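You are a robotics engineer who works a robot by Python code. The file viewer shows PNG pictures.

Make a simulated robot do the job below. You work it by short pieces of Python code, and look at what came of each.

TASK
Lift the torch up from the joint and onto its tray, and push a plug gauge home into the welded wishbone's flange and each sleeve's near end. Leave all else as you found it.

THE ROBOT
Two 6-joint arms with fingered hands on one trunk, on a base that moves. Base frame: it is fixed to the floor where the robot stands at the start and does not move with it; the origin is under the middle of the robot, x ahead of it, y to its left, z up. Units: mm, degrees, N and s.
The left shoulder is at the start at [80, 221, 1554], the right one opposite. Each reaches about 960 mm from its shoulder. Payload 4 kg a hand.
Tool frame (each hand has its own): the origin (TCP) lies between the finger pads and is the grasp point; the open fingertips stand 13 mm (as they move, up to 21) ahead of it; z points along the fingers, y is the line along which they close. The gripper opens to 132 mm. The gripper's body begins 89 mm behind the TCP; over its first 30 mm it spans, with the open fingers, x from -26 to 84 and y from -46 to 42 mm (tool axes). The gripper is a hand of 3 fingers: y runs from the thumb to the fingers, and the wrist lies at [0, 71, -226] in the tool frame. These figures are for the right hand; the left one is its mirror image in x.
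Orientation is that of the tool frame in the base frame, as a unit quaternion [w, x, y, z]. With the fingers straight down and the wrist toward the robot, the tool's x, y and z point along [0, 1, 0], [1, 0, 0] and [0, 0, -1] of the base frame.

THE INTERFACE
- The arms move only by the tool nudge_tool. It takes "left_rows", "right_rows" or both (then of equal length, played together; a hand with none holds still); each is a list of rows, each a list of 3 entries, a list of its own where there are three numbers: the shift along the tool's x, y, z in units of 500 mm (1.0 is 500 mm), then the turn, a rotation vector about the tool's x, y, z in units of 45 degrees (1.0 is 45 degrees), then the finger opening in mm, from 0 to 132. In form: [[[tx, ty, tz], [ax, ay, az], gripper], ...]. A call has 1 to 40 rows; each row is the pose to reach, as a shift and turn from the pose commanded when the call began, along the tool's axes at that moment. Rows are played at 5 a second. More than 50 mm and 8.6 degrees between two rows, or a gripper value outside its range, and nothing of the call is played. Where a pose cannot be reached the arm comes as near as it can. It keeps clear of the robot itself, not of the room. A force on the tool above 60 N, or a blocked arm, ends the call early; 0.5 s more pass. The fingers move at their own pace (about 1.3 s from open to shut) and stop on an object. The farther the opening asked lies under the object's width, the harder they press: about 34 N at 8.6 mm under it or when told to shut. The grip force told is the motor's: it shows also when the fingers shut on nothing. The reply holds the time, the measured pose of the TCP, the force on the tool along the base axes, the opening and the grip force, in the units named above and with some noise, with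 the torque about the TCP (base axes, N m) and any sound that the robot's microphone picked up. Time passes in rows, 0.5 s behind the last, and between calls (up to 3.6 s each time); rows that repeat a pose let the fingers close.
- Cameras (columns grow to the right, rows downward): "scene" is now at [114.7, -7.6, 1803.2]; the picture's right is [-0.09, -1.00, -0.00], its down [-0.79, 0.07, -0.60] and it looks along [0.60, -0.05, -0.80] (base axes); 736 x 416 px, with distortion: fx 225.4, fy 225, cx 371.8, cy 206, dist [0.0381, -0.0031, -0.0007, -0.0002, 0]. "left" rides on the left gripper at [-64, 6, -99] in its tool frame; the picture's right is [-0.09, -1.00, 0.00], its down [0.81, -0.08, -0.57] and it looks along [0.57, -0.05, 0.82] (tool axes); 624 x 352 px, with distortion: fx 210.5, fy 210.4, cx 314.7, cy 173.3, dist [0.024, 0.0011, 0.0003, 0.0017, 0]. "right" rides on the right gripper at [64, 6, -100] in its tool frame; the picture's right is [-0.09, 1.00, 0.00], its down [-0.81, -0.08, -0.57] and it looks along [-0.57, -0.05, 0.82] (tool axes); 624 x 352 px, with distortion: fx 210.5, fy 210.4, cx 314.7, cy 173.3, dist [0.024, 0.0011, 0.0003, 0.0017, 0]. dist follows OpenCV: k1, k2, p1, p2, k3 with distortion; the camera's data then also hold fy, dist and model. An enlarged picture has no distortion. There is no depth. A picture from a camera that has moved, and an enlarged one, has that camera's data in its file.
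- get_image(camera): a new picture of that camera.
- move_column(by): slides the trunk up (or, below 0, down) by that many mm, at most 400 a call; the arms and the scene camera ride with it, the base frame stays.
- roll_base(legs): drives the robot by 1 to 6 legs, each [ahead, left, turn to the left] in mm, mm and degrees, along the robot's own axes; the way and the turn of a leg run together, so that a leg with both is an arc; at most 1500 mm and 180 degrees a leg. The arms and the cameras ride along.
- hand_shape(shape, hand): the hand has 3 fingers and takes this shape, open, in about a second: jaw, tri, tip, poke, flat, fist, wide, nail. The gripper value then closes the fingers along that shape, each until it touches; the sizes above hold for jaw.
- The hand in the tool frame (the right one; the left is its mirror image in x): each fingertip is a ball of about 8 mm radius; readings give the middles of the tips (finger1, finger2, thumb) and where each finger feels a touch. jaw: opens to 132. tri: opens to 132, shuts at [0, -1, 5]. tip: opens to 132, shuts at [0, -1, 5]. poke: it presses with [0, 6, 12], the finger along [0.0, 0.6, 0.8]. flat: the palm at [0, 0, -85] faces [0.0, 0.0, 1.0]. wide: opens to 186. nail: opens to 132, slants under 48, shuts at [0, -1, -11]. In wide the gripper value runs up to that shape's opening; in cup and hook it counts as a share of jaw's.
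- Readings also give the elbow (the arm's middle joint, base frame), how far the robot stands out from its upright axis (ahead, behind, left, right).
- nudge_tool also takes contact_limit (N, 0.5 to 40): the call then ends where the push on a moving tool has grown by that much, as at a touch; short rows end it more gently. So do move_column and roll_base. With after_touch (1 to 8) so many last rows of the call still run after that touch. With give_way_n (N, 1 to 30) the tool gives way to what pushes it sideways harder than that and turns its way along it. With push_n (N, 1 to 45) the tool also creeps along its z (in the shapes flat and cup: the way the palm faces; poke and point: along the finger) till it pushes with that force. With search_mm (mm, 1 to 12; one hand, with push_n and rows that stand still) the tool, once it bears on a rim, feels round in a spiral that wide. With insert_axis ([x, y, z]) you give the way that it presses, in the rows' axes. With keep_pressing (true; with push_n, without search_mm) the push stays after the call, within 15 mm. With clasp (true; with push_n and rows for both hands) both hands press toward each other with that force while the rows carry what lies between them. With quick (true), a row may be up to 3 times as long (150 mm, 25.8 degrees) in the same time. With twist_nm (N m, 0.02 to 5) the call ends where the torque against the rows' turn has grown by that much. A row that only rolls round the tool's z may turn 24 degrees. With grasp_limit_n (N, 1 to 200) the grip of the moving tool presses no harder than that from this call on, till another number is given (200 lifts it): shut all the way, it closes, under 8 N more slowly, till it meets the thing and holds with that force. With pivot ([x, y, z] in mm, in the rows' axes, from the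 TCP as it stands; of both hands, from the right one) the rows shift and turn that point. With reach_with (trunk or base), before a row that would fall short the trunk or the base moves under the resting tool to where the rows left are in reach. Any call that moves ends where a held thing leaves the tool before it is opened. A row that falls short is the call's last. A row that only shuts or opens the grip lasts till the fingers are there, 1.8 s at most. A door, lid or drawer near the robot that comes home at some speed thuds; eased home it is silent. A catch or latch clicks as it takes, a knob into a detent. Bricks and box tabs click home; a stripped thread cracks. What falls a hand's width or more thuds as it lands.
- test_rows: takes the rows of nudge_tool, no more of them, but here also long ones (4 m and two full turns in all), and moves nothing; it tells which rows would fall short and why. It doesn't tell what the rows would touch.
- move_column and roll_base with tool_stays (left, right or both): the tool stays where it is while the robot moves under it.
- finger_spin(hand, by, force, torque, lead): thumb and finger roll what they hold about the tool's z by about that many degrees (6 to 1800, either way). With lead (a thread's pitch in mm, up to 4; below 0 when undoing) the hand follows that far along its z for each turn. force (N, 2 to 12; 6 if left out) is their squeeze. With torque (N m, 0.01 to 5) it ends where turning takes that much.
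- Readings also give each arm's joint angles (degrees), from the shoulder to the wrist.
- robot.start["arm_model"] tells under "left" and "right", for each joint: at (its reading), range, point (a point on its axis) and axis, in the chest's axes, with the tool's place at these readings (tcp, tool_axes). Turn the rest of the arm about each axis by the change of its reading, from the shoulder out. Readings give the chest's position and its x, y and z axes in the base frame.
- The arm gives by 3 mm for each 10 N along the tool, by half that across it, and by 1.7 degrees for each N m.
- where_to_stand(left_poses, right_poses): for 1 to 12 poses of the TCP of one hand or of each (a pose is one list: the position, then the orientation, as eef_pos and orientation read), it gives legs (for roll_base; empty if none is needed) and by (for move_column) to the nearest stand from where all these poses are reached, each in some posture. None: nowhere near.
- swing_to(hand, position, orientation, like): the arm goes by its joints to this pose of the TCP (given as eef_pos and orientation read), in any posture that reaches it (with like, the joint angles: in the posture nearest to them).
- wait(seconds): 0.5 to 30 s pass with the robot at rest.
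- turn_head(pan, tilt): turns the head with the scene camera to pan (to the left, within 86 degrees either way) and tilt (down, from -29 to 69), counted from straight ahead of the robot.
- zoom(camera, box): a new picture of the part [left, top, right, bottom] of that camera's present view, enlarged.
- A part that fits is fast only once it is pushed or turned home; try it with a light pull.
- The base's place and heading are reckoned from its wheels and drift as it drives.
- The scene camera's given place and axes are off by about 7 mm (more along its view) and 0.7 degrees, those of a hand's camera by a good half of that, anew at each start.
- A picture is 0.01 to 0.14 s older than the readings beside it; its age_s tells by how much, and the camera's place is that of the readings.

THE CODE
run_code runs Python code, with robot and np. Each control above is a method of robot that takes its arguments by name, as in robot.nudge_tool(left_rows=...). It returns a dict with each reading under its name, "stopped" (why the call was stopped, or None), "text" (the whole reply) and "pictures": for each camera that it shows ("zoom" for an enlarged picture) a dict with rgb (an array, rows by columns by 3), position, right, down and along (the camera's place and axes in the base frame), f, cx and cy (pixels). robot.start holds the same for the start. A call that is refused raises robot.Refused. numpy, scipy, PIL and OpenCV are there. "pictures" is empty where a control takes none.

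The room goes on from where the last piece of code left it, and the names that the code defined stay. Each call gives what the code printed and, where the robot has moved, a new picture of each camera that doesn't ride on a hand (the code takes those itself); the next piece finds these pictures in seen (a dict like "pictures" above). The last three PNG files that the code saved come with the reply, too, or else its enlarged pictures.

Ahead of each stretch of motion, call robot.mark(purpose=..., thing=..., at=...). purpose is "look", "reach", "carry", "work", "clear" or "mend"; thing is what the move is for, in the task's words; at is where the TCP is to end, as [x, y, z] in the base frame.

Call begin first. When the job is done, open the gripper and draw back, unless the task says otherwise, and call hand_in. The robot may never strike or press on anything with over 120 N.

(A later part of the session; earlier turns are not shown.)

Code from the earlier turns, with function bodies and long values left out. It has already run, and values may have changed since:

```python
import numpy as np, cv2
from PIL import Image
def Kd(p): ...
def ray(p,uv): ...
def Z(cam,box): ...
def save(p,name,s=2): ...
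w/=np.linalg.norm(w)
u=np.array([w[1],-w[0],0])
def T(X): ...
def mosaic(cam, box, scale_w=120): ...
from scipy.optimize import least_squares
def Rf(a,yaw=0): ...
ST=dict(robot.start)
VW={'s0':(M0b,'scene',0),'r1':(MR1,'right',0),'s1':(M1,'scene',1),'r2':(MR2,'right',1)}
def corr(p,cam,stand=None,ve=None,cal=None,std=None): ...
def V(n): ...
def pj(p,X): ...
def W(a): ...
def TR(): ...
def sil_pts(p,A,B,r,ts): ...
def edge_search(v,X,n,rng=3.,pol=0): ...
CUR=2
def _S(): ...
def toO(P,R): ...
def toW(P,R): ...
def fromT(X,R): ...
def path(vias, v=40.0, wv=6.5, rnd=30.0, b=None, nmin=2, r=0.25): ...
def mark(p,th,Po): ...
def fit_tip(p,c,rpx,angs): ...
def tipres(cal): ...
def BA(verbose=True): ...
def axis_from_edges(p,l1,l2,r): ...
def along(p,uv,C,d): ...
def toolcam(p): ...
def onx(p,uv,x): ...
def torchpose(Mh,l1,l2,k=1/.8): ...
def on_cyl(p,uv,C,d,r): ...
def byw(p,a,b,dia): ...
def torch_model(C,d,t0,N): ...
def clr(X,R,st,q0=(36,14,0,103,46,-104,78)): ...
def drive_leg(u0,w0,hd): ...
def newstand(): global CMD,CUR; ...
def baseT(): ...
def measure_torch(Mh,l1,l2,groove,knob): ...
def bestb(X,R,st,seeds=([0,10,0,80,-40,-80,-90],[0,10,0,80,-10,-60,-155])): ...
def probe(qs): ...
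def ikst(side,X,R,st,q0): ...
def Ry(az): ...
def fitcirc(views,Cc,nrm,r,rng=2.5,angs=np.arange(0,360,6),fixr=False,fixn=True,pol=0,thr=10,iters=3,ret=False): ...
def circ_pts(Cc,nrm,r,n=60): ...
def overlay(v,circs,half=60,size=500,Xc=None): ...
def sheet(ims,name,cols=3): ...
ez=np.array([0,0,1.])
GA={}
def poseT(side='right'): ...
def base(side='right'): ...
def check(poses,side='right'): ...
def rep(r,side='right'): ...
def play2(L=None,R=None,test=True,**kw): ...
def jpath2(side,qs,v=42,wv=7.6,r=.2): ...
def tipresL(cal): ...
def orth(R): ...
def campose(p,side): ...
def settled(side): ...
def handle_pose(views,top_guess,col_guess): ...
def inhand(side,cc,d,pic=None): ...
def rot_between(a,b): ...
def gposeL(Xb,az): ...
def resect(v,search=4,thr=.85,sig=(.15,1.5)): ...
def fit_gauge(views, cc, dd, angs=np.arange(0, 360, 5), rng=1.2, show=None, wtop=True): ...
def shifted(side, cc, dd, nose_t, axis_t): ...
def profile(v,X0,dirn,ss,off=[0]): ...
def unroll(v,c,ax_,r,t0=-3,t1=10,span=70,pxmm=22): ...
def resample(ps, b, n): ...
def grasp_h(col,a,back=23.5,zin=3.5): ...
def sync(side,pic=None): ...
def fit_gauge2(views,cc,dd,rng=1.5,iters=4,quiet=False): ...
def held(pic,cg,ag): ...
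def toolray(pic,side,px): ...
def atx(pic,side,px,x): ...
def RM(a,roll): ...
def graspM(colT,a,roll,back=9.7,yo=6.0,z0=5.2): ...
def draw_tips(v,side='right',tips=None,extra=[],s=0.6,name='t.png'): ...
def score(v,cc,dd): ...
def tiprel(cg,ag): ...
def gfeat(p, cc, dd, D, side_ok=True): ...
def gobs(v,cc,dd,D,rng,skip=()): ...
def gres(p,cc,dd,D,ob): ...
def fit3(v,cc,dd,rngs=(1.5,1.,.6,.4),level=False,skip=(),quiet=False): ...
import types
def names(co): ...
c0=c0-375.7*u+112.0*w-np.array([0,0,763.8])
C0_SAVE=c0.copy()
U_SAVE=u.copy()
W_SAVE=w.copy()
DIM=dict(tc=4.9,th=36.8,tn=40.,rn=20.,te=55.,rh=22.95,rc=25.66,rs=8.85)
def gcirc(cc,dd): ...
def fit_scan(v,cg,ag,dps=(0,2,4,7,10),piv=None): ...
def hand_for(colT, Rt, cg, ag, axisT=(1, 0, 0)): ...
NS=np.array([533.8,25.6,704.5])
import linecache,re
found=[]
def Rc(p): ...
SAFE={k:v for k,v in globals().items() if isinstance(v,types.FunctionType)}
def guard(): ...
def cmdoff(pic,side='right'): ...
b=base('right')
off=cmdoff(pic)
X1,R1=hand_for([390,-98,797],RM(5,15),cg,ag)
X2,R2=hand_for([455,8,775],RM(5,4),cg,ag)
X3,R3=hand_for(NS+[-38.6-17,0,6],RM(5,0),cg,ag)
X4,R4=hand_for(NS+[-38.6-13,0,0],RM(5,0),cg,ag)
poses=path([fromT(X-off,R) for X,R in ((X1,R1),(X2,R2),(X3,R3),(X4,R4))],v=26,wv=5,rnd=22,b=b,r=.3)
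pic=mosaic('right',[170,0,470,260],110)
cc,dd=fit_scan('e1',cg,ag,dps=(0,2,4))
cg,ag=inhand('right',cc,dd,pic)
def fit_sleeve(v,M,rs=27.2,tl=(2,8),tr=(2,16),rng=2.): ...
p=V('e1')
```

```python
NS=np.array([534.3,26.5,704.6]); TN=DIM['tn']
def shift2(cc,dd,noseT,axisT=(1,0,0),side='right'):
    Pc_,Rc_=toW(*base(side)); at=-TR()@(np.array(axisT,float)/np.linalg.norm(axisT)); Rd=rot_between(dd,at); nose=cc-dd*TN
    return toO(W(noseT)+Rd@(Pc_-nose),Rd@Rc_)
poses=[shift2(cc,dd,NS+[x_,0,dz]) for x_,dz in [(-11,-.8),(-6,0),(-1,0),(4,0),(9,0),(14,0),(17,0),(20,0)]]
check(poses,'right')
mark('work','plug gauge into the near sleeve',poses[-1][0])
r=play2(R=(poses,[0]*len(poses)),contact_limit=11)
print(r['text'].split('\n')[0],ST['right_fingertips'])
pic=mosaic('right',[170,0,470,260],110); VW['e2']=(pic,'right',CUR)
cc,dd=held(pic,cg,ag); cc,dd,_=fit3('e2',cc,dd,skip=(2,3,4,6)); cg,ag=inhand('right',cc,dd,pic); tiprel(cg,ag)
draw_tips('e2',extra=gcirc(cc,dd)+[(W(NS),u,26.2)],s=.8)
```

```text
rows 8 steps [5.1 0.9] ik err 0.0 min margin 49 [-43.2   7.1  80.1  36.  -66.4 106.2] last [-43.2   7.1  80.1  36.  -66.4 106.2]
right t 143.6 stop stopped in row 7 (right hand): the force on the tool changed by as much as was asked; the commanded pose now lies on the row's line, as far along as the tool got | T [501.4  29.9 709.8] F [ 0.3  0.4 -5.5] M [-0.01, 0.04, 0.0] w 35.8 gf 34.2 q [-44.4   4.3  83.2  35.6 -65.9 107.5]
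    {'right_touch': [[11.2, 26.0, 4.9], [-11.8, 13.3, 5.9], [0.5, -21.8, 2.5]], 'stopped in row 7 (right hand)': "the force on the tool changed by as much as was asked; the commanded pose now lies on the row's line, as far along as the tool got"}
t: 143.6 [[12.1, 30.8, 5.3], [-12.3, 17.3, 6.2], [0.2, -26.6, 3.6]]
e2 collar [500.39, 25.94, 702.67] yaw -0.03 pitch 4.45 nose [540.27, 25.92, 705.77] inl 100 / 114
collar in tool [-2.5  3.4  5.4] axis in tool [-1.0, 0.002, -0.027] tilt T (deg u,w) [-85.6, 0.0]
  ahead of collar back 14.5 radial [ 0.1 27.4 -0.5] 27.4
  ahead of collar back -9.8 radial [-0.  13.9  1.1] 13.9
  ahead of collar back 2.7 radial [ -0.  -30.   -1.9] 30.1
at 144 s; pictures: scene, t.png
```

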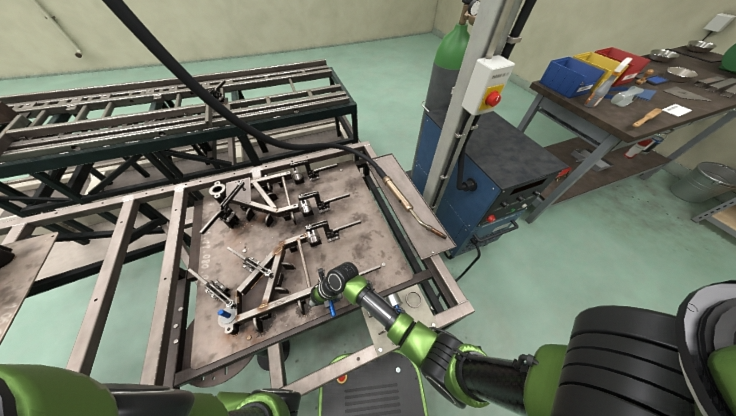

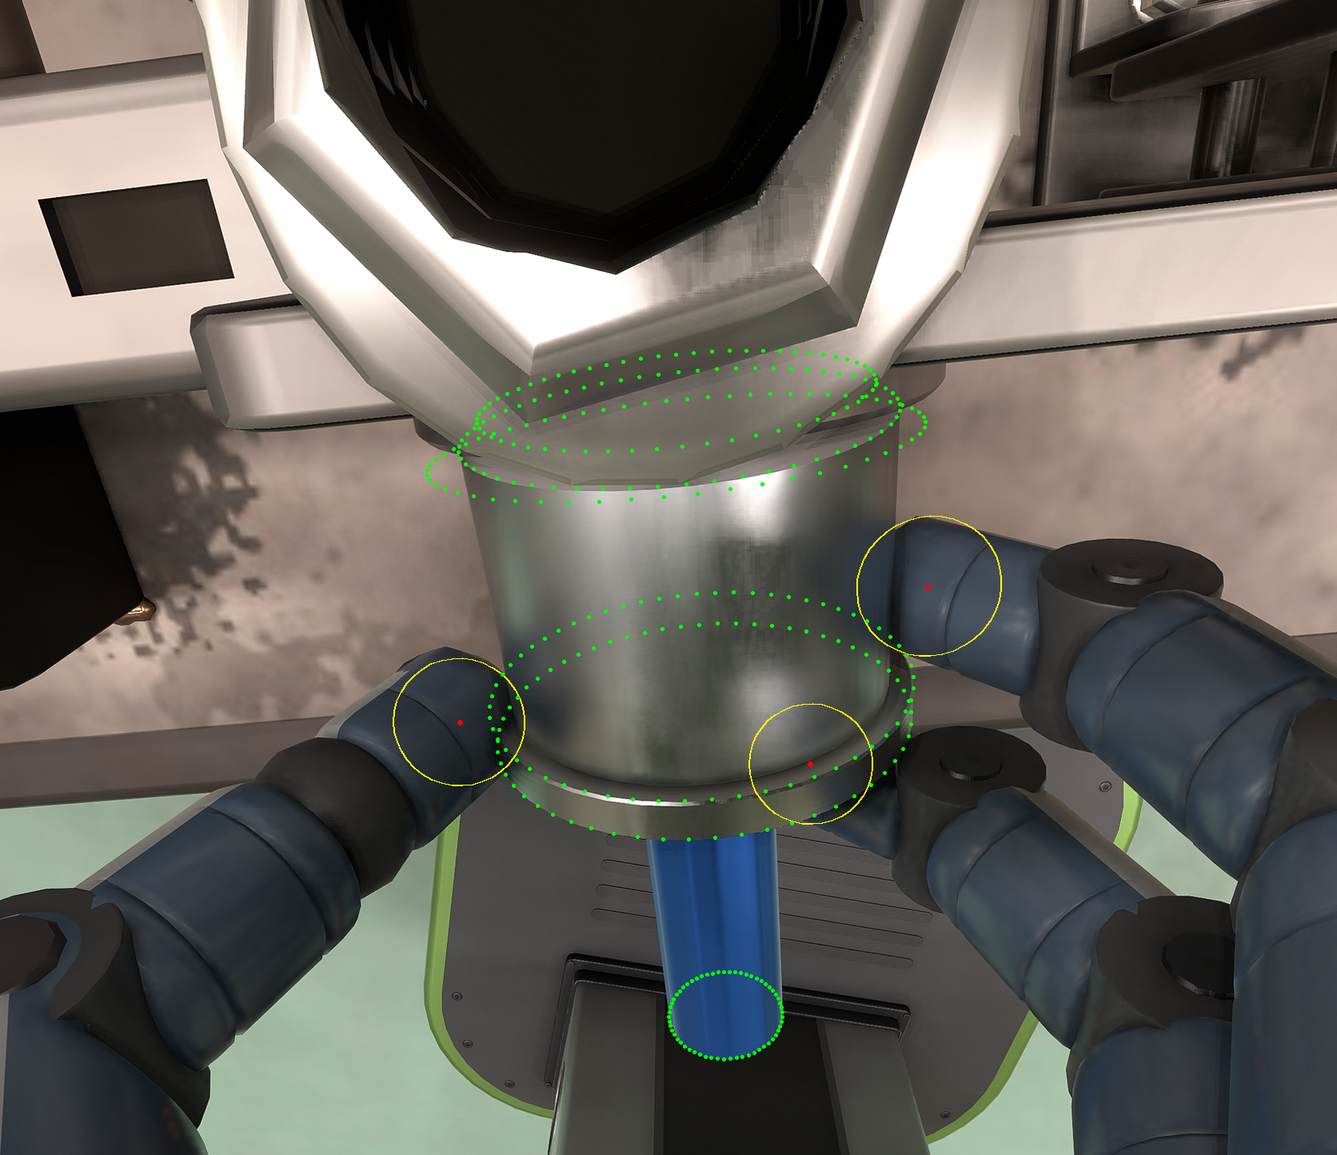

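```python
def bp(v,px,z,s=.8):
    o,dv=ray(V(v),np.array(px,float)/s); return np.round(T(o+dv*(z-o[2])/dv[2]),1).tolist()
print('hole corner',bp('e1',(165,25),724),bp('e2',(233,277),724))
print('weld spot',bp('e1',(118,510),646),bp('e2',(156,608),646))
print('plate edge',bp('e1',(10,655),646),bp('e2',(10,748),646),bp('e1',(1325,537),646),bp('e2',(1325,633),646))
print('clamp base edge',bp('e1',(1058,5),650),bp('e2',(1043,100),650))
print('sleeve L',bp('e1',(381,249),711),bp('e2',(415,420),711),'R',bp('e1',(961,183),711),bp('e2',(945,372),711))
print(settled('right')[0],T(V('e1')['position']),T(V('e2')['position']))
print(r['text'])
sp=mosaic('scene',[290,255,390,330],50); save(sp,'sl.png',0.7); VW['s_e2']=(sp,'scene',CUR)
zr=robot.zoom(camera='right',box=[230,60,410,160])['pictures']['zoom']; save(zr,'z.png',2)
```

```text
hole corner [550.8, 61.4, 724.0] [553.9, 61.0, 724.0]
weld spot [500.4, 125.1, 646.0] [503.3, 124.2, 646.0]
plate edge [475.9, 155.9, 646.0] [477.7, 163.8, 646.0] [475.8, -82.6, 646.0] [478.4, -87.5, 646.0]
clamp base edge [553.9, -27.3, 650.0] [564.3, -27.8, 650.0]
sleeve L [535.2, 52.7, 711.0] [539.7, 52.0, 711.0] R [535.1, 0.2, 711.0] [539.0, -0.5, 711.0]
[502.3  29.3 708.3] [535.5  26.4 810.4] [553.4  25.1 811.4]
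t: 143.6
left_eef_pos: [1494.1, 387.8, 936.5]
left_orientation: [0.236, -0.626, 0.743, 0.022]
left_force: [-1.6, -0.5, 0.2]
left_ft_torque: [0.0, -0.02, 0.01]
left_width: 59.8
left_grip_force: 0.1
left_shape: jaw
left_fingertips: [[-11.6, 38.3, 5.4], [12.0, 38.5, 5.8], [-0.5, -38.9, 4.1]]
left_joint angles: [80.7, -8.1, 0.0, 128.2, 14.5, -62.4, 139.5]
left_elbow: [1062.1, 209.8, 978.9]
right_eef_pos: [1161.0, -77.6, 709.8]
right_orientation: [0.017, 0.932, -0.359, 0.048]
right_force: [0.5, 0.1, -5.5]
right_ft_torque: [0.02, 0.04, 0.0]
right_width: 35.8
right_grip_force: 34.2
right_shape: jaw
right_fingertips: [[12.1, 30.8, 5.3], [-12.3, 17.3, 6.2], [0.2, -26.6, 3.6]]
right_touch: [[11.2, 26.0, 4.9], [-11.8, 13.3, 5.9], [0.5, -21.8, 2.5]]
right_joint angles: [-44.4, 4.3, 0.0, 83.2, 35.6, -65.9, 107.5]
right_elbow: [761.7, -29.0, 986.6]
right joints allow a turn about the tool's z of: [40.0, -100.0]
trunk travel left (down, up): [-610.0, 230.0]
robot x, y, heading: [848.0, 165.7, -57.9]
stands out: [452.0, 290.0, 710.0, 320.0]
chest position: [847.7, 166.5, 1357.9]
chest axes: [[0.5253, -0.8509, -0.0018], [0.8509, 0.5253, -0.0012], [0.002, -0.0008, 1.0]]
head pan, tilt: [-5.0, 52.6]
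stopped in row 7 (right hand): the force on the tool changed by as much as was asked; the commanded pose now lies on the row's line, as far along as the tool got
at 144 s; pictures: sl.png, z.png
```

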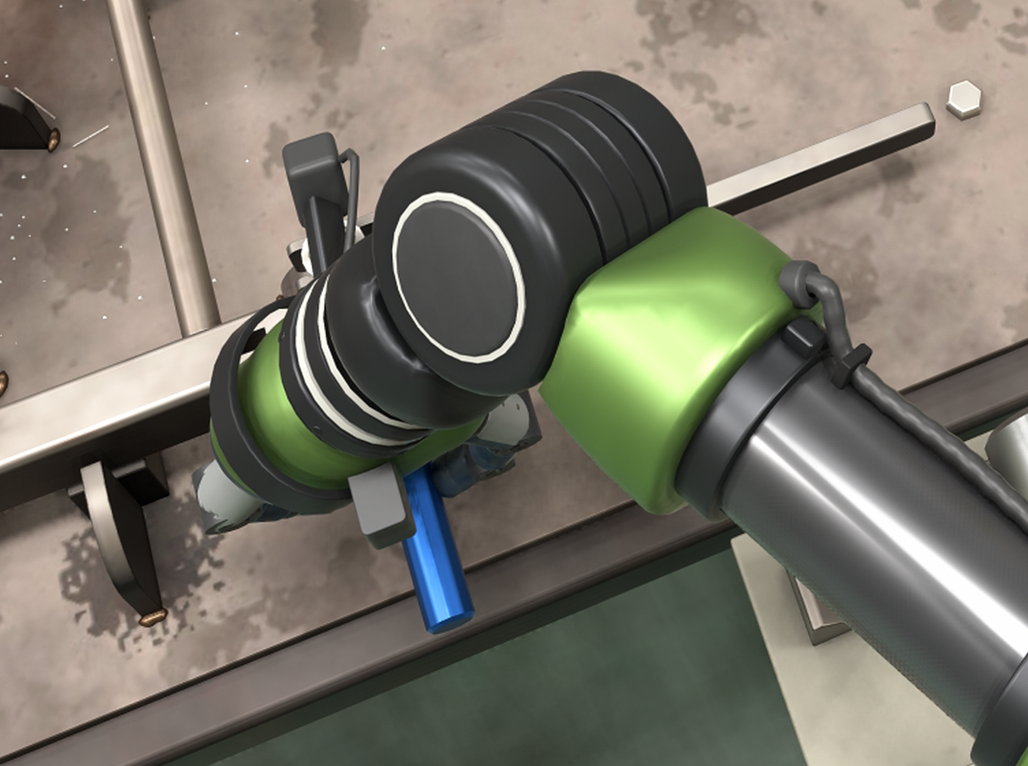

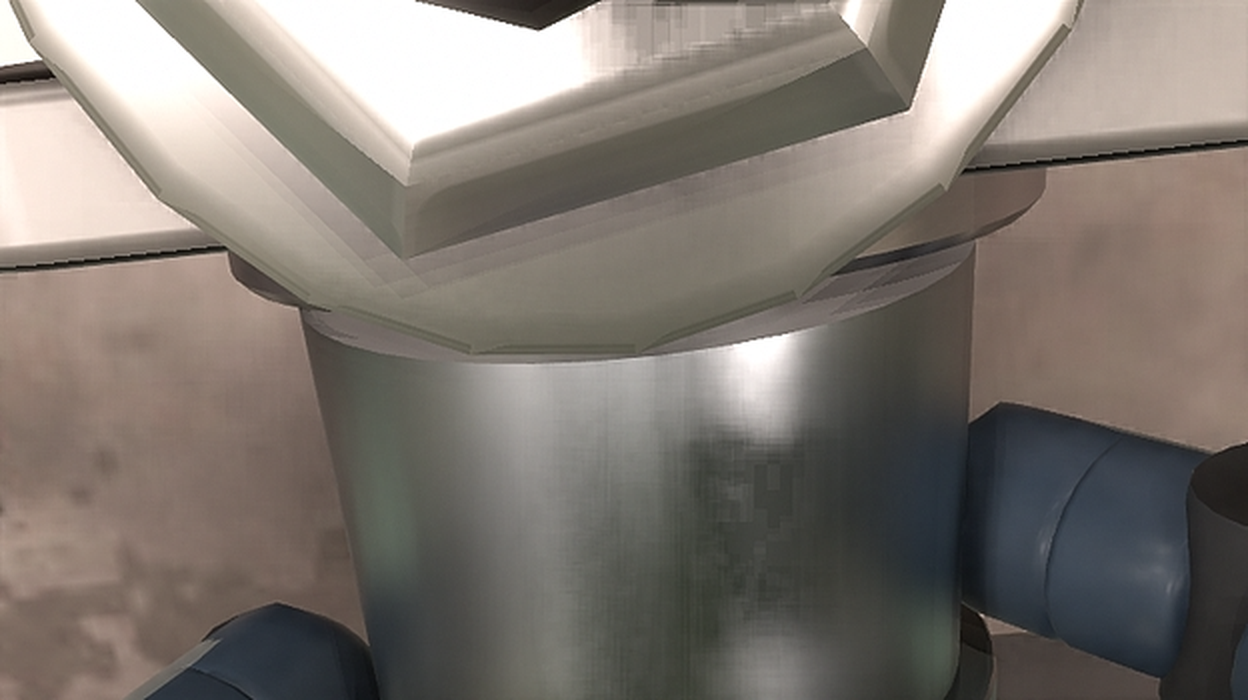

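```python
guard()
print('bolt',bp('s_sl',(799,507),650,.7),bp('s_e2',(965,95),650,.7))
FS=np.array([776.6,25.5,704.6])
ps_=robot.get_image(camera='scene')['pictures']['scene']; VW['tmp']=(ps_,'scene',CUR)
def zoomat(cam,Xw,half,name):
    pc=robot.get_image(camera=cam)['pictures'][cam]; pv=corr(pc,cam,CUR,None)
    d_=Xw-pv['position']; K,dist=Kd(pc); xy=np.array([[d_@pv['right'],d_@pv['down'],d_@pv['along']]]); c=cv2.projectPoints(xy,np.zeros(3),np.zeros(3),K,dist)[0].ravel()
    Hh,Ww=pc['rgb'].shape[:2]; hh=half*Hh/Ww
    z=Z(cam,[c[0]-half,c[1]-hh,c[0]+half,c[1]+hh]); VW[name]=(z,cam,CUR); return z
z1=zoomat('scene',W(FS+[10,0,0]),28,'zf'); z2=zoomat('scene',GA['g2'][2]+u*15,28,'zg')
print(z1['f'],z1['rgb'].shape)
save(z1,'z1.png',1.6); save(z2,'z2.png',1.6)
```

```text
bolt [573.1, -232.9, 650.0] [573.9, -234.2, 650.0]
2955.1 (416, 736, 3)
at 144 s; pictures: z1.png, z2.png
```

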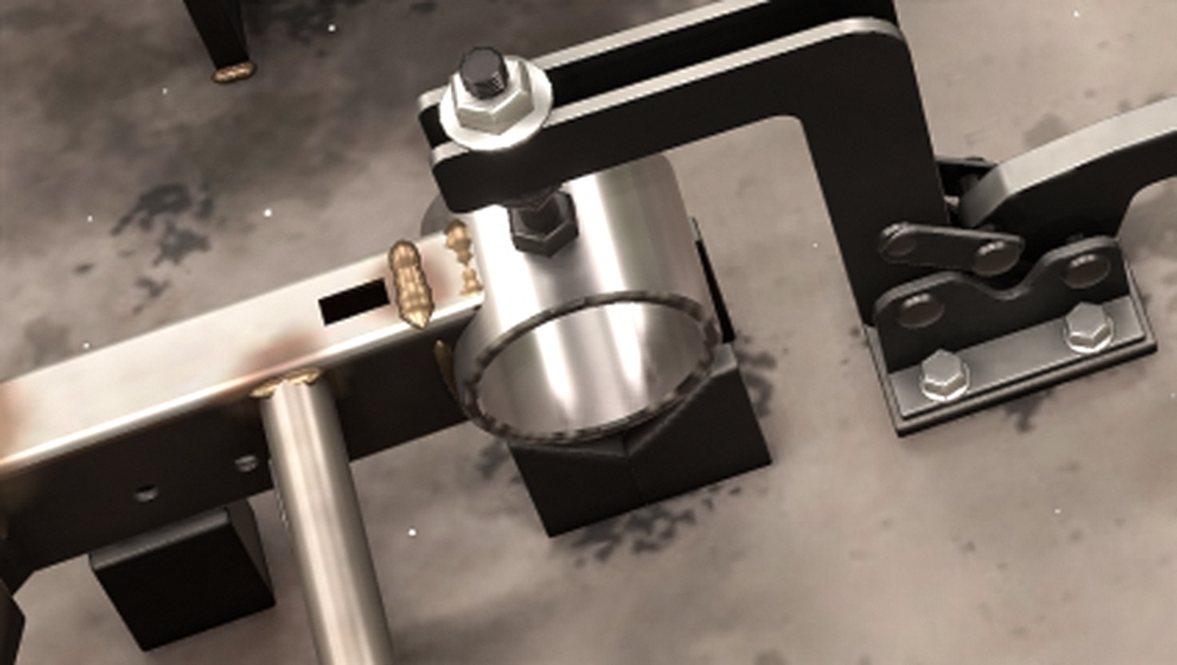

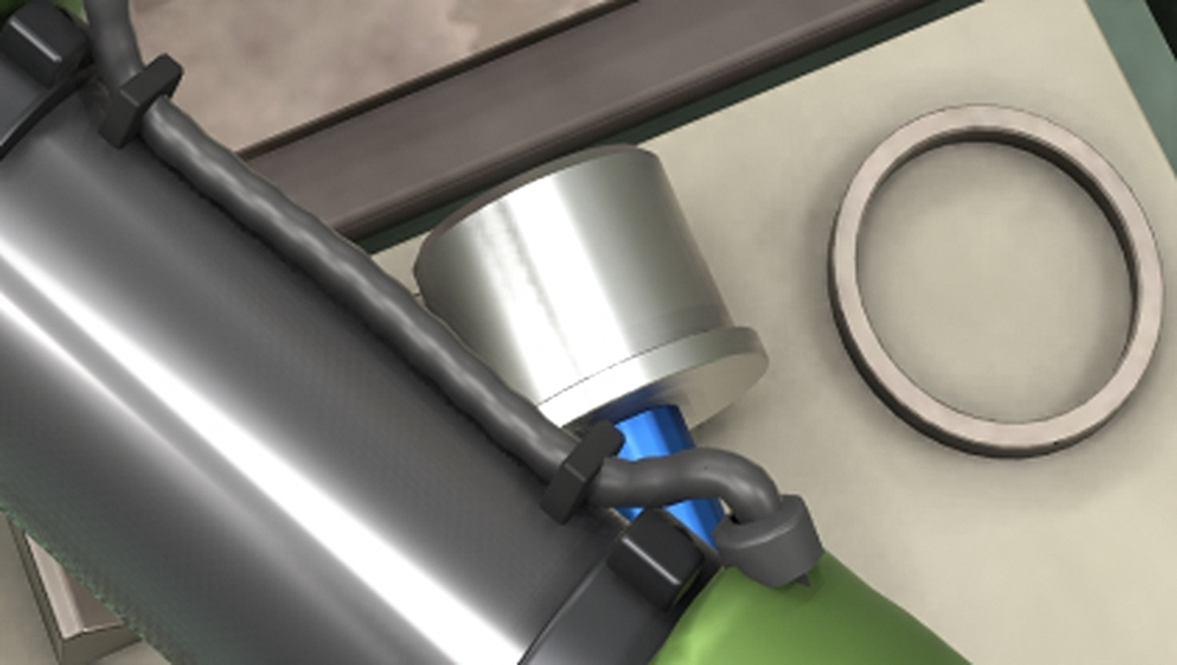

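```python
def ring_profile(v,M,angs,r0=20,r1=30,t=0):
    from scipy.ndimage import map_coordinates
    p=V(v); rs=np.linspace(r0,r1,101); img=VW[v][0]['rgb'].astype(float).mean(2); out=[]
    for a in np.radians(angs):
        X=W(np.array(M)+[t,0,0])+rs[:,None]*(np.cos(a)*w+np.sin(a)*ez); q=pj(p,X); out.append(map_coordinates(img,[q[:,1],q[:,0]],order=1))
    return rs,np.array(out)
def fit_ring(v,M,rr,pol,angs,z=704.6,rng=1.5):
    M=np.array(M,float); p=V(v)
    for rng in (rng,1.,.6):
        P_=[]
        for a in np.radians(angs):
            n=np.cos(a)*w+np.sin(a)*ez; e=edge_search(v,W(M)+rr*n,n,rng/max(.55,abs(np.cos(a))),pol)
            if e and e[1]>3: P_.append(ray(p,e[0]))
        O=np.array([a for a,_ in P_]); Dv=np.array([a for _,a in P_])
        def g_(x):
            C_=W([x[0],x[1],z]); s=((C_-O)@u)/(Dv@u); return np.linalg.norm(O+Dv*s[:,None]-C_,axis=1)-x[2]
        s_=least_squares(g_,[M[0],M[1],rr],loss='cauchy',f_scale=.15); M[:2]=s_.x[:2]; rr=s_.x[2]
    print(v,'M',np.round(M,2).tolist(),'r %.2f'%rr,'inl',(np.abs(s_.fun)<.25).sum(),len(s_.fun)); return M,rr
Mi,ri=fit_ring('zf',[777.5,25.5,704.6],23.5,-1,np.arange(0,360,5),rng=2.5)
Mo,ro=fit_ring('zf',Mi,26.2,1,np.arange(0,360,5),rng=1.5)
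M_,rs_=fit_sleeve('zf',Mi,27.3,tl=(1.5,6),tr=(3,38),rng=1.2)
im=overlay('zf',[(W(Mi),u,ri),(W(Mo),u,ro),(W(Mi+[1,0,0]),u,rs_)],half=34,size=1000); im.save('o.png')
```

```text
zf M [777.91, 26.47, 704.6] r 23.77 inl 51 67
zf M [777.42, 26.15, 704.6] r 26.48 inl 42 61
zf w 26.31 r 27.88 at z 704.6 inl 25 28 [0.08, 0.02, -0.06, -0.06, -0.04, -0.0, 0.02, 0.02, 0.02, 0.02, -0.0, -0.02, -0.06, 0.06, 0.03, 0.01, 0.01, 0.03, 0.05, 0.05, 0.07, 0.05, -0.11, -0.11, -0.15, -0.09, -0.17, -0.15]
at 144 s; pictures: o.png
```

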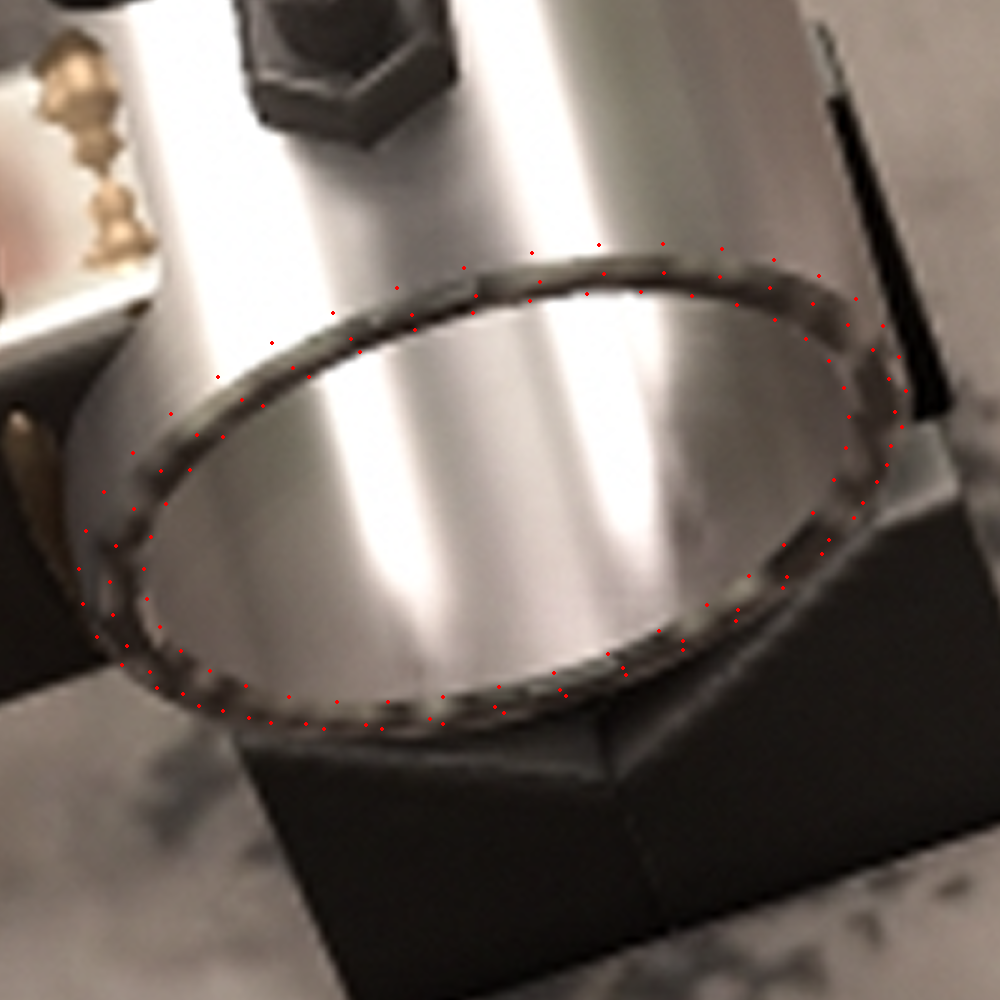

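```python
guard()
def sil_obs(v,M,rs,t0,t1,rng=1.5,n=20):
    p=V(v); out=[]
    for k,(X,nv) in enumerate(sil_pts(p,W(M+[t0,0,0]),W(M+[t1,0,0]),rs,np.linspace(0,1,n))):
        e=edge_search(v,X,nv,rng)
        if e and e[1]>2:
            o,dv=ray(p,e[0]); nn=np.cross(dv,u); nn/=np.linalg.norm(nn); out.append((k%2,T(X)[0]-M[0],abs((o-W(M))@nn),e[1]))
    return np.array(out)
ims=[]
for v,M in [('r6',[534.3,26.3,702.]),('r6',[777.5,26.3,702.]),('r5',[534.3,26.3,702.]),('r7',[534.3,26.3,702.]),('r7',[777.5,26.3,702.]),('s_sl',[534.3,26.3,702.]),('s2',[534.3,26.3,702.]),('r2',[534.3,26.3,702.])]:
    M=np.array(M)
    try: ims.append(overlay(v,[(W(M+[1,0,0]),u,27.9),(W(M+[41,0,0]),u,27.9),(W(M),u,23.5)],half=48,size=400,Xc=W(M+[18,0,0])))
    except Exception as e: print(v,e)
sh=Image.new('RGB',(1600,800))
for i,im in enumerate(ims): sh.paste(im,((i%4)*400,(i//4)*400))
sh.save('o.png')
```

```text
at 144 s; pictures: o.png
```

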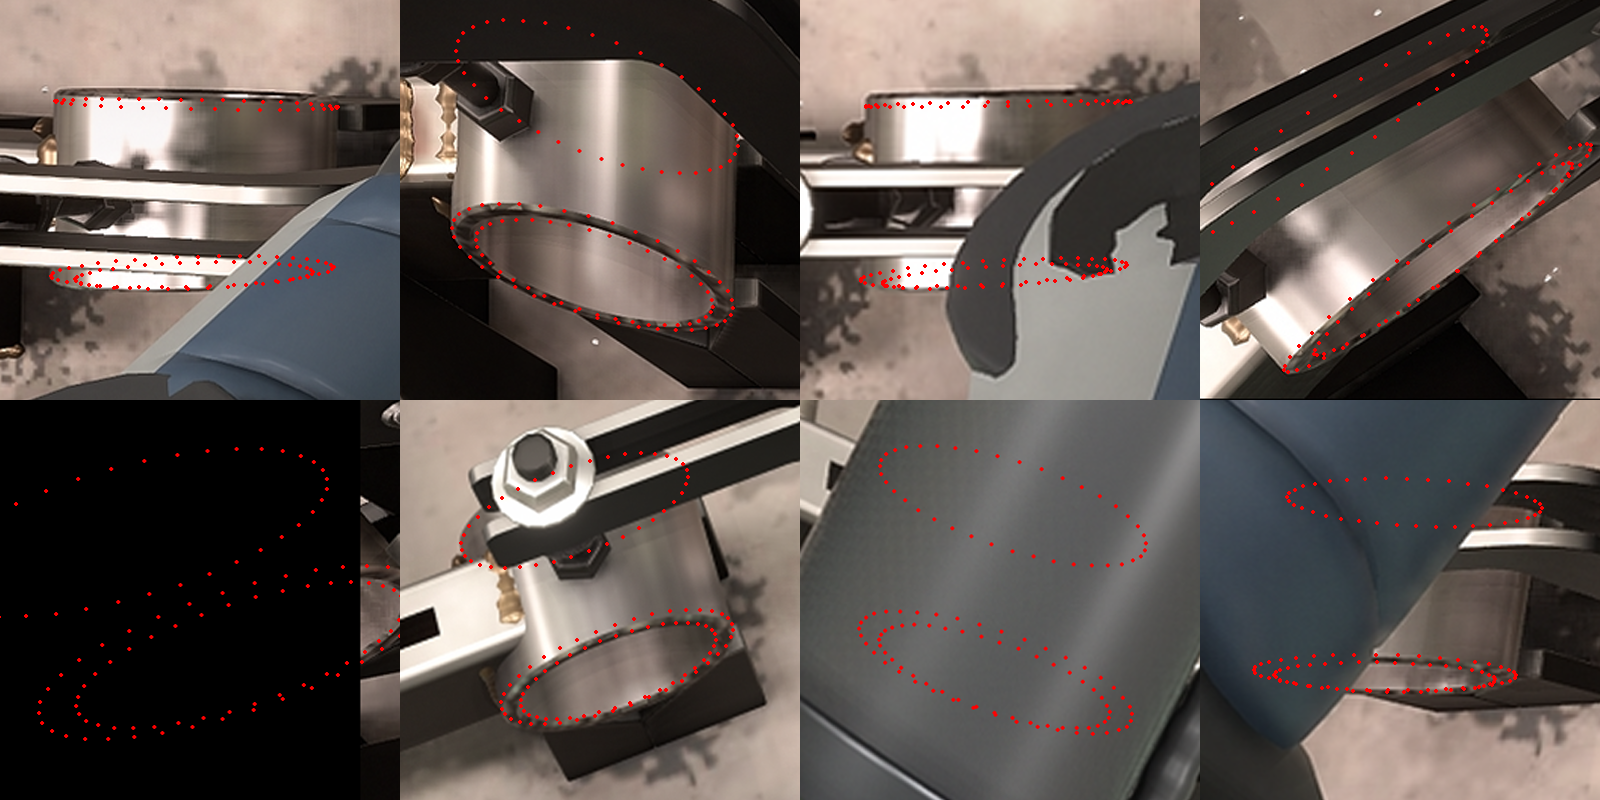

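```python
def fit_sil(v,M,rs,ta,tb,free='z',rng=1.6):
    p=V(v); M=np.array(M,float); k_=2 if free=='z' else 1
    for rng in (rng,.9,.6):
        ob=[]
        for sg,(t0,t1) in ((0,ta),(1,tb)):
            for X,n in sil_pts(p,W(M+[t0,0,0]),W(M+[t1,0,0]),rs,np.linspace(0,1,16)):
                if (n@w>0)==(sg==0):
                    e=edge_search(v,X,n,rng)
                    if e and e[1]>1.5: ob.append((sg,*ray(p,e[0])))
        O=np.array([o[1] for o in ob]); Dv=np.array([o[2] for o in ob]); nn=np.cross(Dv,u); nn/=np.linalg.norm(nn,axis=1)[:,None]
        def g_(x):
            M2=M.copy(); M2[k_]=x[0]; return np.abs(((O-W(M2))*nn).sum(1))-x[1]
        s_=least_squares(g_,[M[k_],rs],loss='cauchy',f_scale=.1); M[k_],rs=s_.x
    sg=np.array([o[0] for o in ob]); print(v,np.round(M,2).tolist(),'r %.2f'%rs,'inl L',(np.abs(s_.fun[sg==0])<.15).sum(),'R',(np.abs(s_.fun[sg==1])<.15).sum()); return M,rs
fit_sil('r6',[534.3,26.3,702],27.9,(35,42),(33,42)); fit_sil('r6',[777.5,26.3,702],27.9,(2,9),(2,30)); fit_sil('r7',[534.3,26.3,702],27.9,(2,8),(4,22))
fit_sil('s_sl',[534.3,26.3,702],27.9,(2,5),(2,38),'w'); fit_sil('s_sl',[777.5,26.3,702],27.9,(2,5),(2,38),'w'); fit_sil('zf',[778.8,26.3,702],27.9,(2,5),(2,38),'w'); fit_sil('s5',[534.3,26.3,702],27.9,(2,5),(2,38),'w')
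# the gauge on the rack, same method, for the edge bias
for v in ('s5','r7','r6','r5','zg','s4'):
    for g in ('g1','g2'):
        try: fit_sil(v,T(GA[g][2]),22.95,(8,34),(8,34),'w')
        except Exception as e: pass
```

```text
r6 [534.3, 26.3, 702.27] r 27.96 inl L 16 R 12
r6 [777.5, 26.3, 702.37] r 27.90 inl L 16 R 14
r7 [534.3, 26.3, 702.05] r 27.97 inl L 16 R 13
s_sl [534.3, 27.08, 702.0] r 28.62 inl L 5 R 12
s_sl [777.5, 26.2, 702.0] r 27.94 inl L 16 R 13
zf [778.8, 26.49, 702.0] r 27.94 inl L 16 R 16
s5 [534.3, 26.65, 702.0] r 27.98 inl L 16 R 12
s5 [375.67, -112.45, 764.12] r 22.93 inl L 16 R 16
s5 [375.7, -187.48, 764.24] r 22.76 inl L 15 R 16
r7 [375.67, -148.43, 764.12] r 0.36 inl L 2 R 1
r7 [375.7, -188.12, 764.24] r 22.24 inl L 4 R 3
r6 [375.67, -112.45, 764.12] r 22.96 inl L 2 R 16
r6 [375.7, -187.88, 764.24] r 22.63 inl L 14 R 15
r5 [375.67, -112.59, 764.12] r 23.21 inl L 9 R 16
r5 [375.7, -187.51, 764.24] r 22.98 inl L 10 R 15
zg [375.67, -111.4, 764.12] r 22.82 inl L 9 R 8
zg [375.7, -187.32, 764.24] r 23.04 inl L 8 R 16
s4 [375.67, -112.3, 764.12] r 23.10 inl L 16 R 16
s4 [375.7, -186.9, 764.24] r 23.35 inl L 14 R 16
at 144 s; pictures: none, as the robot has not moved
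```

```python
guard()
RS=27.95
def fit_mouth(v,M,feats,rngs=(2.5,1.2,.6,.4),quiet=False):
    # feats: ('sil',side,t0,t1) or ('arc',t,r,a0,a1) with angles from the top, positive to the left
    p=V(v); M=np.array(M,float)
    def pts(M):
        X=[];N=[]
        for f in feats:
            if f[0]=='sil':
                for Xp,n in sil_pts(p,W(M+[f[2],0,0]),W(M+[f[3],0,0]),RS,np.linspace(0,1,12)):
                    if (n@w>0)==(f[1]=='L'): X.append(Xp);N.append(n)
            else:
                for a in np.radians(np.linspace(f[3],f[4],12)):
                    n=np.cos(a)*ez+np.sin(a)*w; Xp=W(M+[f[1],0,0])+f[2]*n; s=np.cross(np.cross(u,n),Xp-p['position']); X.append(Xp);N.append(s/np.linalg.norm(s))
        return np.array(X),np.array(N)
    for rng in rngs:
        X,N=pts(M); ob=[]
        for k in range(len(X)):
            e=edge_search(v,X[k],N[k],rng)
            if e and e[1]>1.5:
                a,b_=pj(p,np.array([X[k],X[k]+N[k]])); nn=b_-a; ob.append((k,e[0],nn/(nn@nn)))
        I=np.array([o[0] for o in ob]); UV=np.array([o[1] for o in ob]); NN=np.array([o[2] for o in ob])
        s_=least_squares(lambda x:((pj(p,pts(M+x)[0][I])-UV)*NN).sum(1),np.zeros(3),loss='cauchy',f_scale=.1*max(1,rng)); M=M+s_.x
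    if not quiet: print(v,'mouth',np.round(M,2).tolist(),'inl by feature',[int((np.abs(s_.fun[(I//12)==j])<.12).sum()) for j in range(len(feats))])
    return M
M1=fit_mouth('e1',[534.3,26.5,701],[('sil','L',2,7),('sil','R',2,16),('arc',0,27,20,70),('arc',0,27,-70,-20)],rngs=(1,.6,.4))
M2=fit_mouth('e2',[538.3,25.8,701],[('sil','L',1.3,2.8),('sil','R',1.3,3.5),('arc',0,27,45,70),('arc',0,27,-70,-45),('arc',1,RS,45,70),('arc',1,RS,-70,-40)],rngs=(.8,.5,.4))
cc,dd,_=fit3('e2',cc,dd,rngs=(.6,.4),skip=(3,4))
print('nose - mouth',T(cc-dd*TN)-M2)
im=overlay('e2',[(W(M2),u,27.),(W(M2+[1,0,0]),u,RS),(W(M2),u,23.5),(cc-dd*TN,dd,DIM['rn']),(cc-dd*DIM['th'],dd,22.95)],half=34,size=1300); im.crop((0,400,1300,950)).save('o.png')
```

```text
e1 mouth [534.23, 26.49, 701.03] inl by feature [11, 10, 12, 12]
e2 mouth [538.67, 26.04, 701.2] inl by feature [4, 9, 3, 2, 4, 6]
e2 collar [500.19, 25.95, 702.42] yaw -0.01 pitch 4.39 nose [540.07, 25.94, 705.49] inl 160 / 178
nose - mouth [ 0.  -0.1  4.2]
at 144 s; pictures: o.png
```

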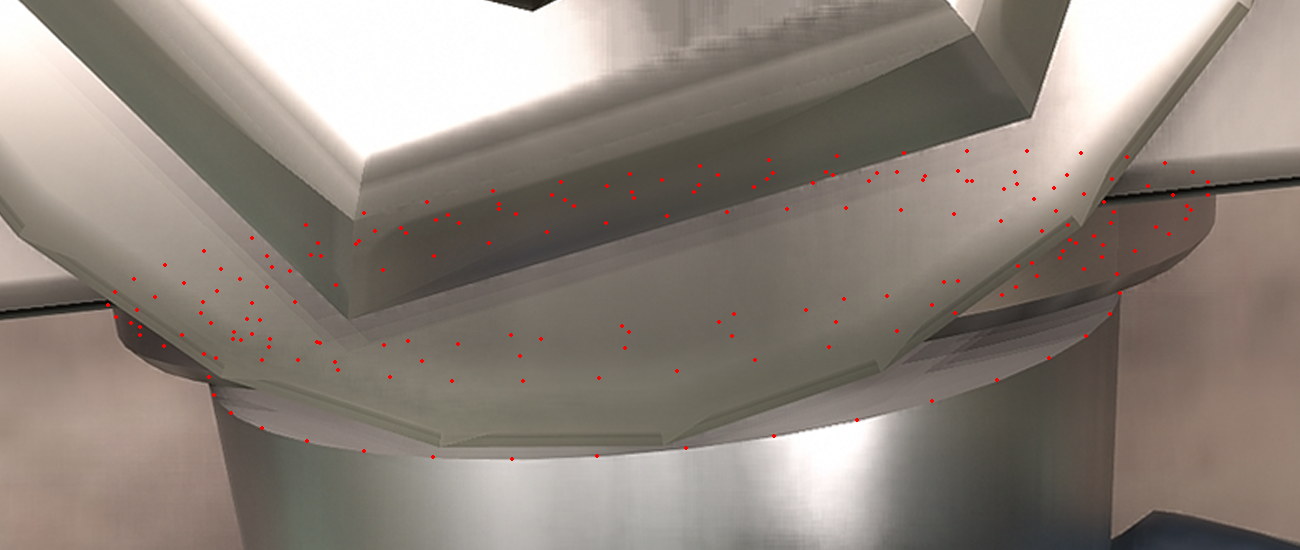

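```python
M2=fit_mouth('e2',[537.0,25.9,701],[('sil','L',1.3,3.2),('sil','R',1.3,4.),('arc',1,RS,42,72),('arc',1,RS,-72,-32)],rngs=(.9,.5,.3))
print('nose - mouth',T(cc-dd*TN)-M2)
im=overlay('e2',[(W(M2+[1,0,0]),u,RS),(cc-dd*DIM['th'],dd,22.95),(cc-dd*TN,dd,DIM['rn'])],half=34,size=1300); im.crop((0,400,1300,950)).save('o.png')
X,R=settled('right'); print(X,R, poseT('right')[0])
```

```text
e2 mouth [536.96, 25.82, 701.35] inl by feature [10, 8, 4, 2]
nose - mouth [1.8 0.1 4. ]
[502.3  29.3 708.3] [[ 1.  -0.   0.1]
 [-0.  -1.   0. ]
 [ 0.1 -0.  -1. ]] [501.4  29.9 709.8]
at 144 s; pictures: o.png
```

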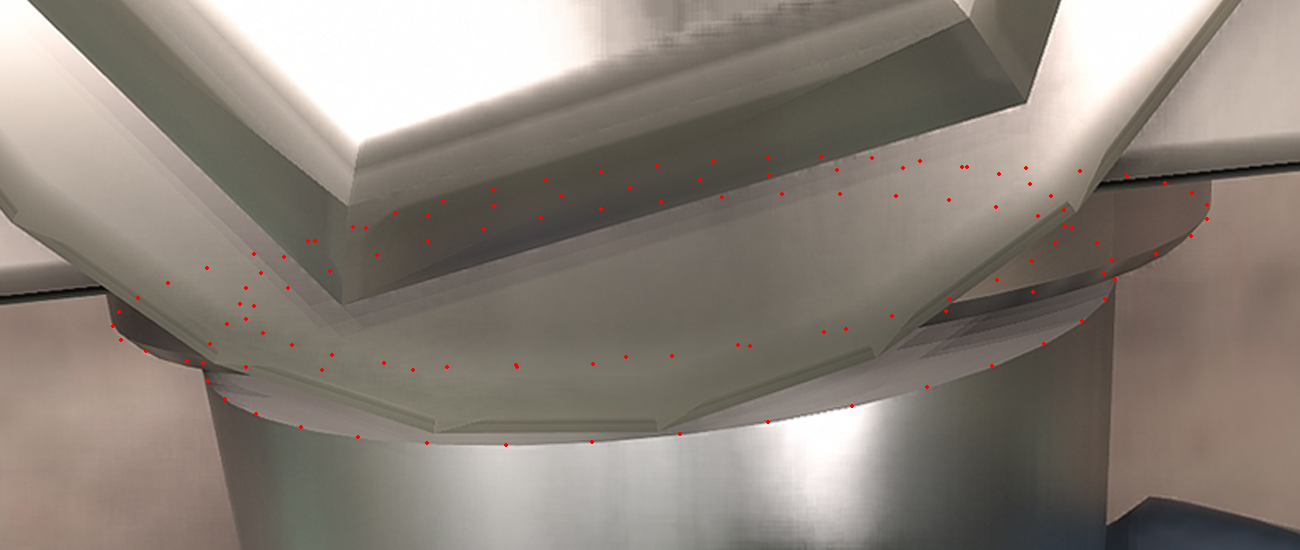

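```python
guard()
NS=np.array([537.0,25.85,701.2])   # in the frame of the present hand readings
sync('right',VW['e2'][0])
n0=T(cc-dd*TN); a0=-TR().T@dd
def mixax(s): return a0*(1-s)+np.array([1.,0,0])*s
poses=[shift2(cc,dd,n0+[-2.5,0,-1.],mixax(.3)),shift2(cc,dd,NS+[-2.5,0,.8],mixax(.8)),shift2(cc,dd,NS+[-1.5,0,0])]+[shift2(cc,dd,NS+[x_,0,0]) for x_ in (1,4,8,12,16,19,22)]
check(poses,'right')
mark('mend','plug gauge into the near sleeve',poses[-1][0])
r=play2(R=(poses,[0]*len(poses)),contact_limit=11)
print(ST['right_fingertips'],r.get('right_touch'))
pic=mosaic('right',[170,0,470,260],110); VW['e3']=(pic,'right',CUR)
cc,dd=held(pic,cg,ag); cc,dd,_=fit3('e3',cc,dd,skip=(2,3,4)); cg,ag=inhand('right',cc,dd,pic); tiprel(cg,ag)
draw_tips('e3',extra=gcirc(cc,dd)+[(W(NS+[1,0,0]),u,RS)],s=.8)
```

```text
rows 10 steps [4.  2.2] ik err 0.0 min margin 46 [-42.    9.5  76.4  37.8 -69.4 106.8] last [-41.6  10.4  75.2  38.  -69.3 106.3]
right t 146.0 stop None | T [519.3  31.4 709.1] F [-4.7  0.1 -5.9] M [0.02, 0.05, -0.16] w 35.8 gf 34.2 q [-42.3   9.5  77.   37.3 -69.6 107.6]
    off cmd [-3.4  2.   1.7] [-0.16, 0.17, 0.04]
    {'right_touch': [[12.4, 26.7, 5.2], [-12.2, 11.7, 6.1], [0.1, -22.3, 3.3]]}
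[[12.1, 30.8, 5.3], [-12.3, 17.3, 6.2], [0.2, -26.6, 3.6]] [[12.4, 26.7, 5.2], [-12.2, 11.7, 6.1], [0.1, -22.3, 3.3]]
e3 collar [516.74, 26.48, 702.83] yaw 0.12 pitch 2.14 nose [556.71, 26.56, 704.32] inl 42 / 85
collar in tool [-2.6  3.1  5.8] axis in tool [-1.0, 0.007, 0.013] tilt T (deg u,w) [-87.9, -0.1]
  ahead of collar back 14.5 radial [ 0.2 27.8 -0.3] 27.8
  ahead of collar back -9.8 radial [ 0.1 14.2  0.3] 14.2
  ahead of collar back 3.0 radial [ -0.2 -29.6  -2.1] 29.7
at 146 s; pictures: scene, t.png
```

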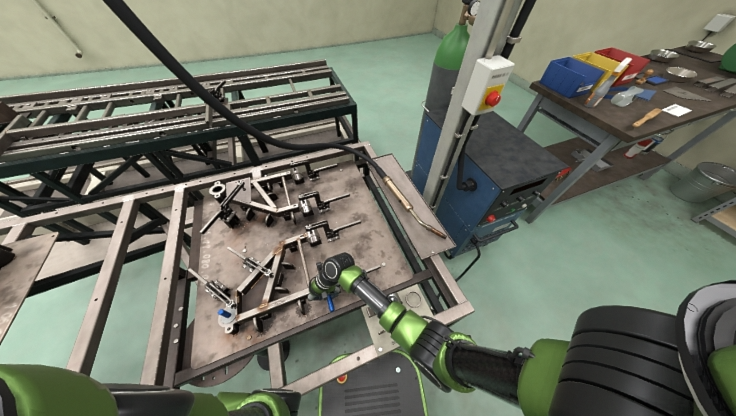

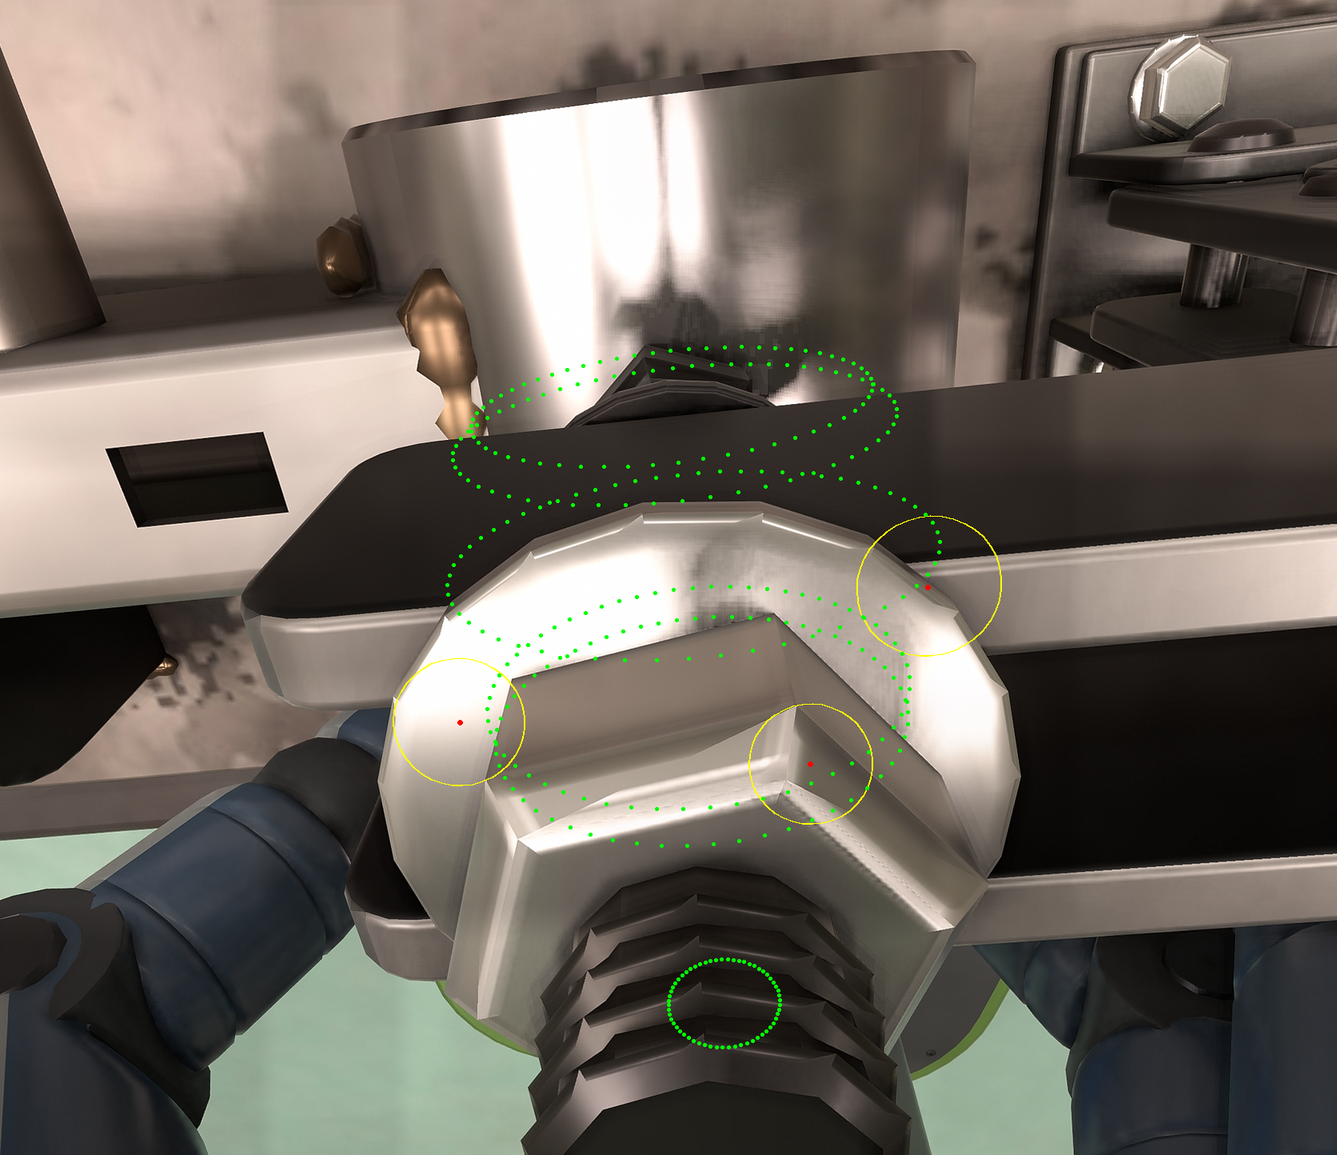

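```python
guard()
cg,ag=np.array([-2.5,3.4,5.4]),np.array([-1.,0.002,-0.027])
b=base('right'); Xb,Rb_=T(toW(*b)[0]),TR().T@toW(*b)[1]; Xm,Rm_=settled('right'); print(Xb,Xm,np.degrees(np.arcsin(Rm_[0,2])))
# unloaded, the hand goes to the commanded place; gauge collar is at about Xm+R cg
colT=Xm+Rm_@cg; print('collar',colT)
Rg=Rf(8.5); Xh=colT+np.array([-2-26,0,-4.5])-Rg[:,2]*4.8
d_=Xh-Xb; print(Xh,d_)
v1=fromT(Xb+[-3,-3.4,-.5],Rb_); v2=fromT(Xb+[-14,d_[1],-2.5],Rf(5)); v3=fromT(Xh,Rg)
poses=[b]+path([v1,v2,v3],v=10,wv=5,rnd=3,b=b,r=.3); grip=[62]*len(poses)
for P,R in poses: print(T(toW(P,R)[0]))
mark('reach','plug gauge in the near sleeve',poses[-1][0])
r=play2(R=(poses,grip))
pic=mosaic('right',[170,0,470,260],110); VW['e4']=(pic,'right',CUR)
save(pic,'e4.png',.7)
```

```text
[522.6  29.4 707.4] [519.2  29.5 708.7] 1.405081701673822
collar [516.8  26.1 703.2]
[488.1  26.1 703.4] [-34.5  -3.3  -4. ]
[522.6  29.4 707.4]
[519.6  26.7 706.9]
[510.9  26.1 705.3]
[501.5  26.1 704.4]
[492.4  26.1 703.8]
[488.1  26.1 703.4]
right t 149.4 stop None | T [485.3  27.1 705.1] F [-0.1  0.1 -0.4] M [0.0, 0.01, 0.05] w 62.0 gf 0.0 q [-45.8   0.9  86.2  34.3 -63.  107.2]
    off cmd [-2.8  1.   1.7] [-0.08, 0.1, -0.22]
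at 149 s; pictures: scene, e4.png
```

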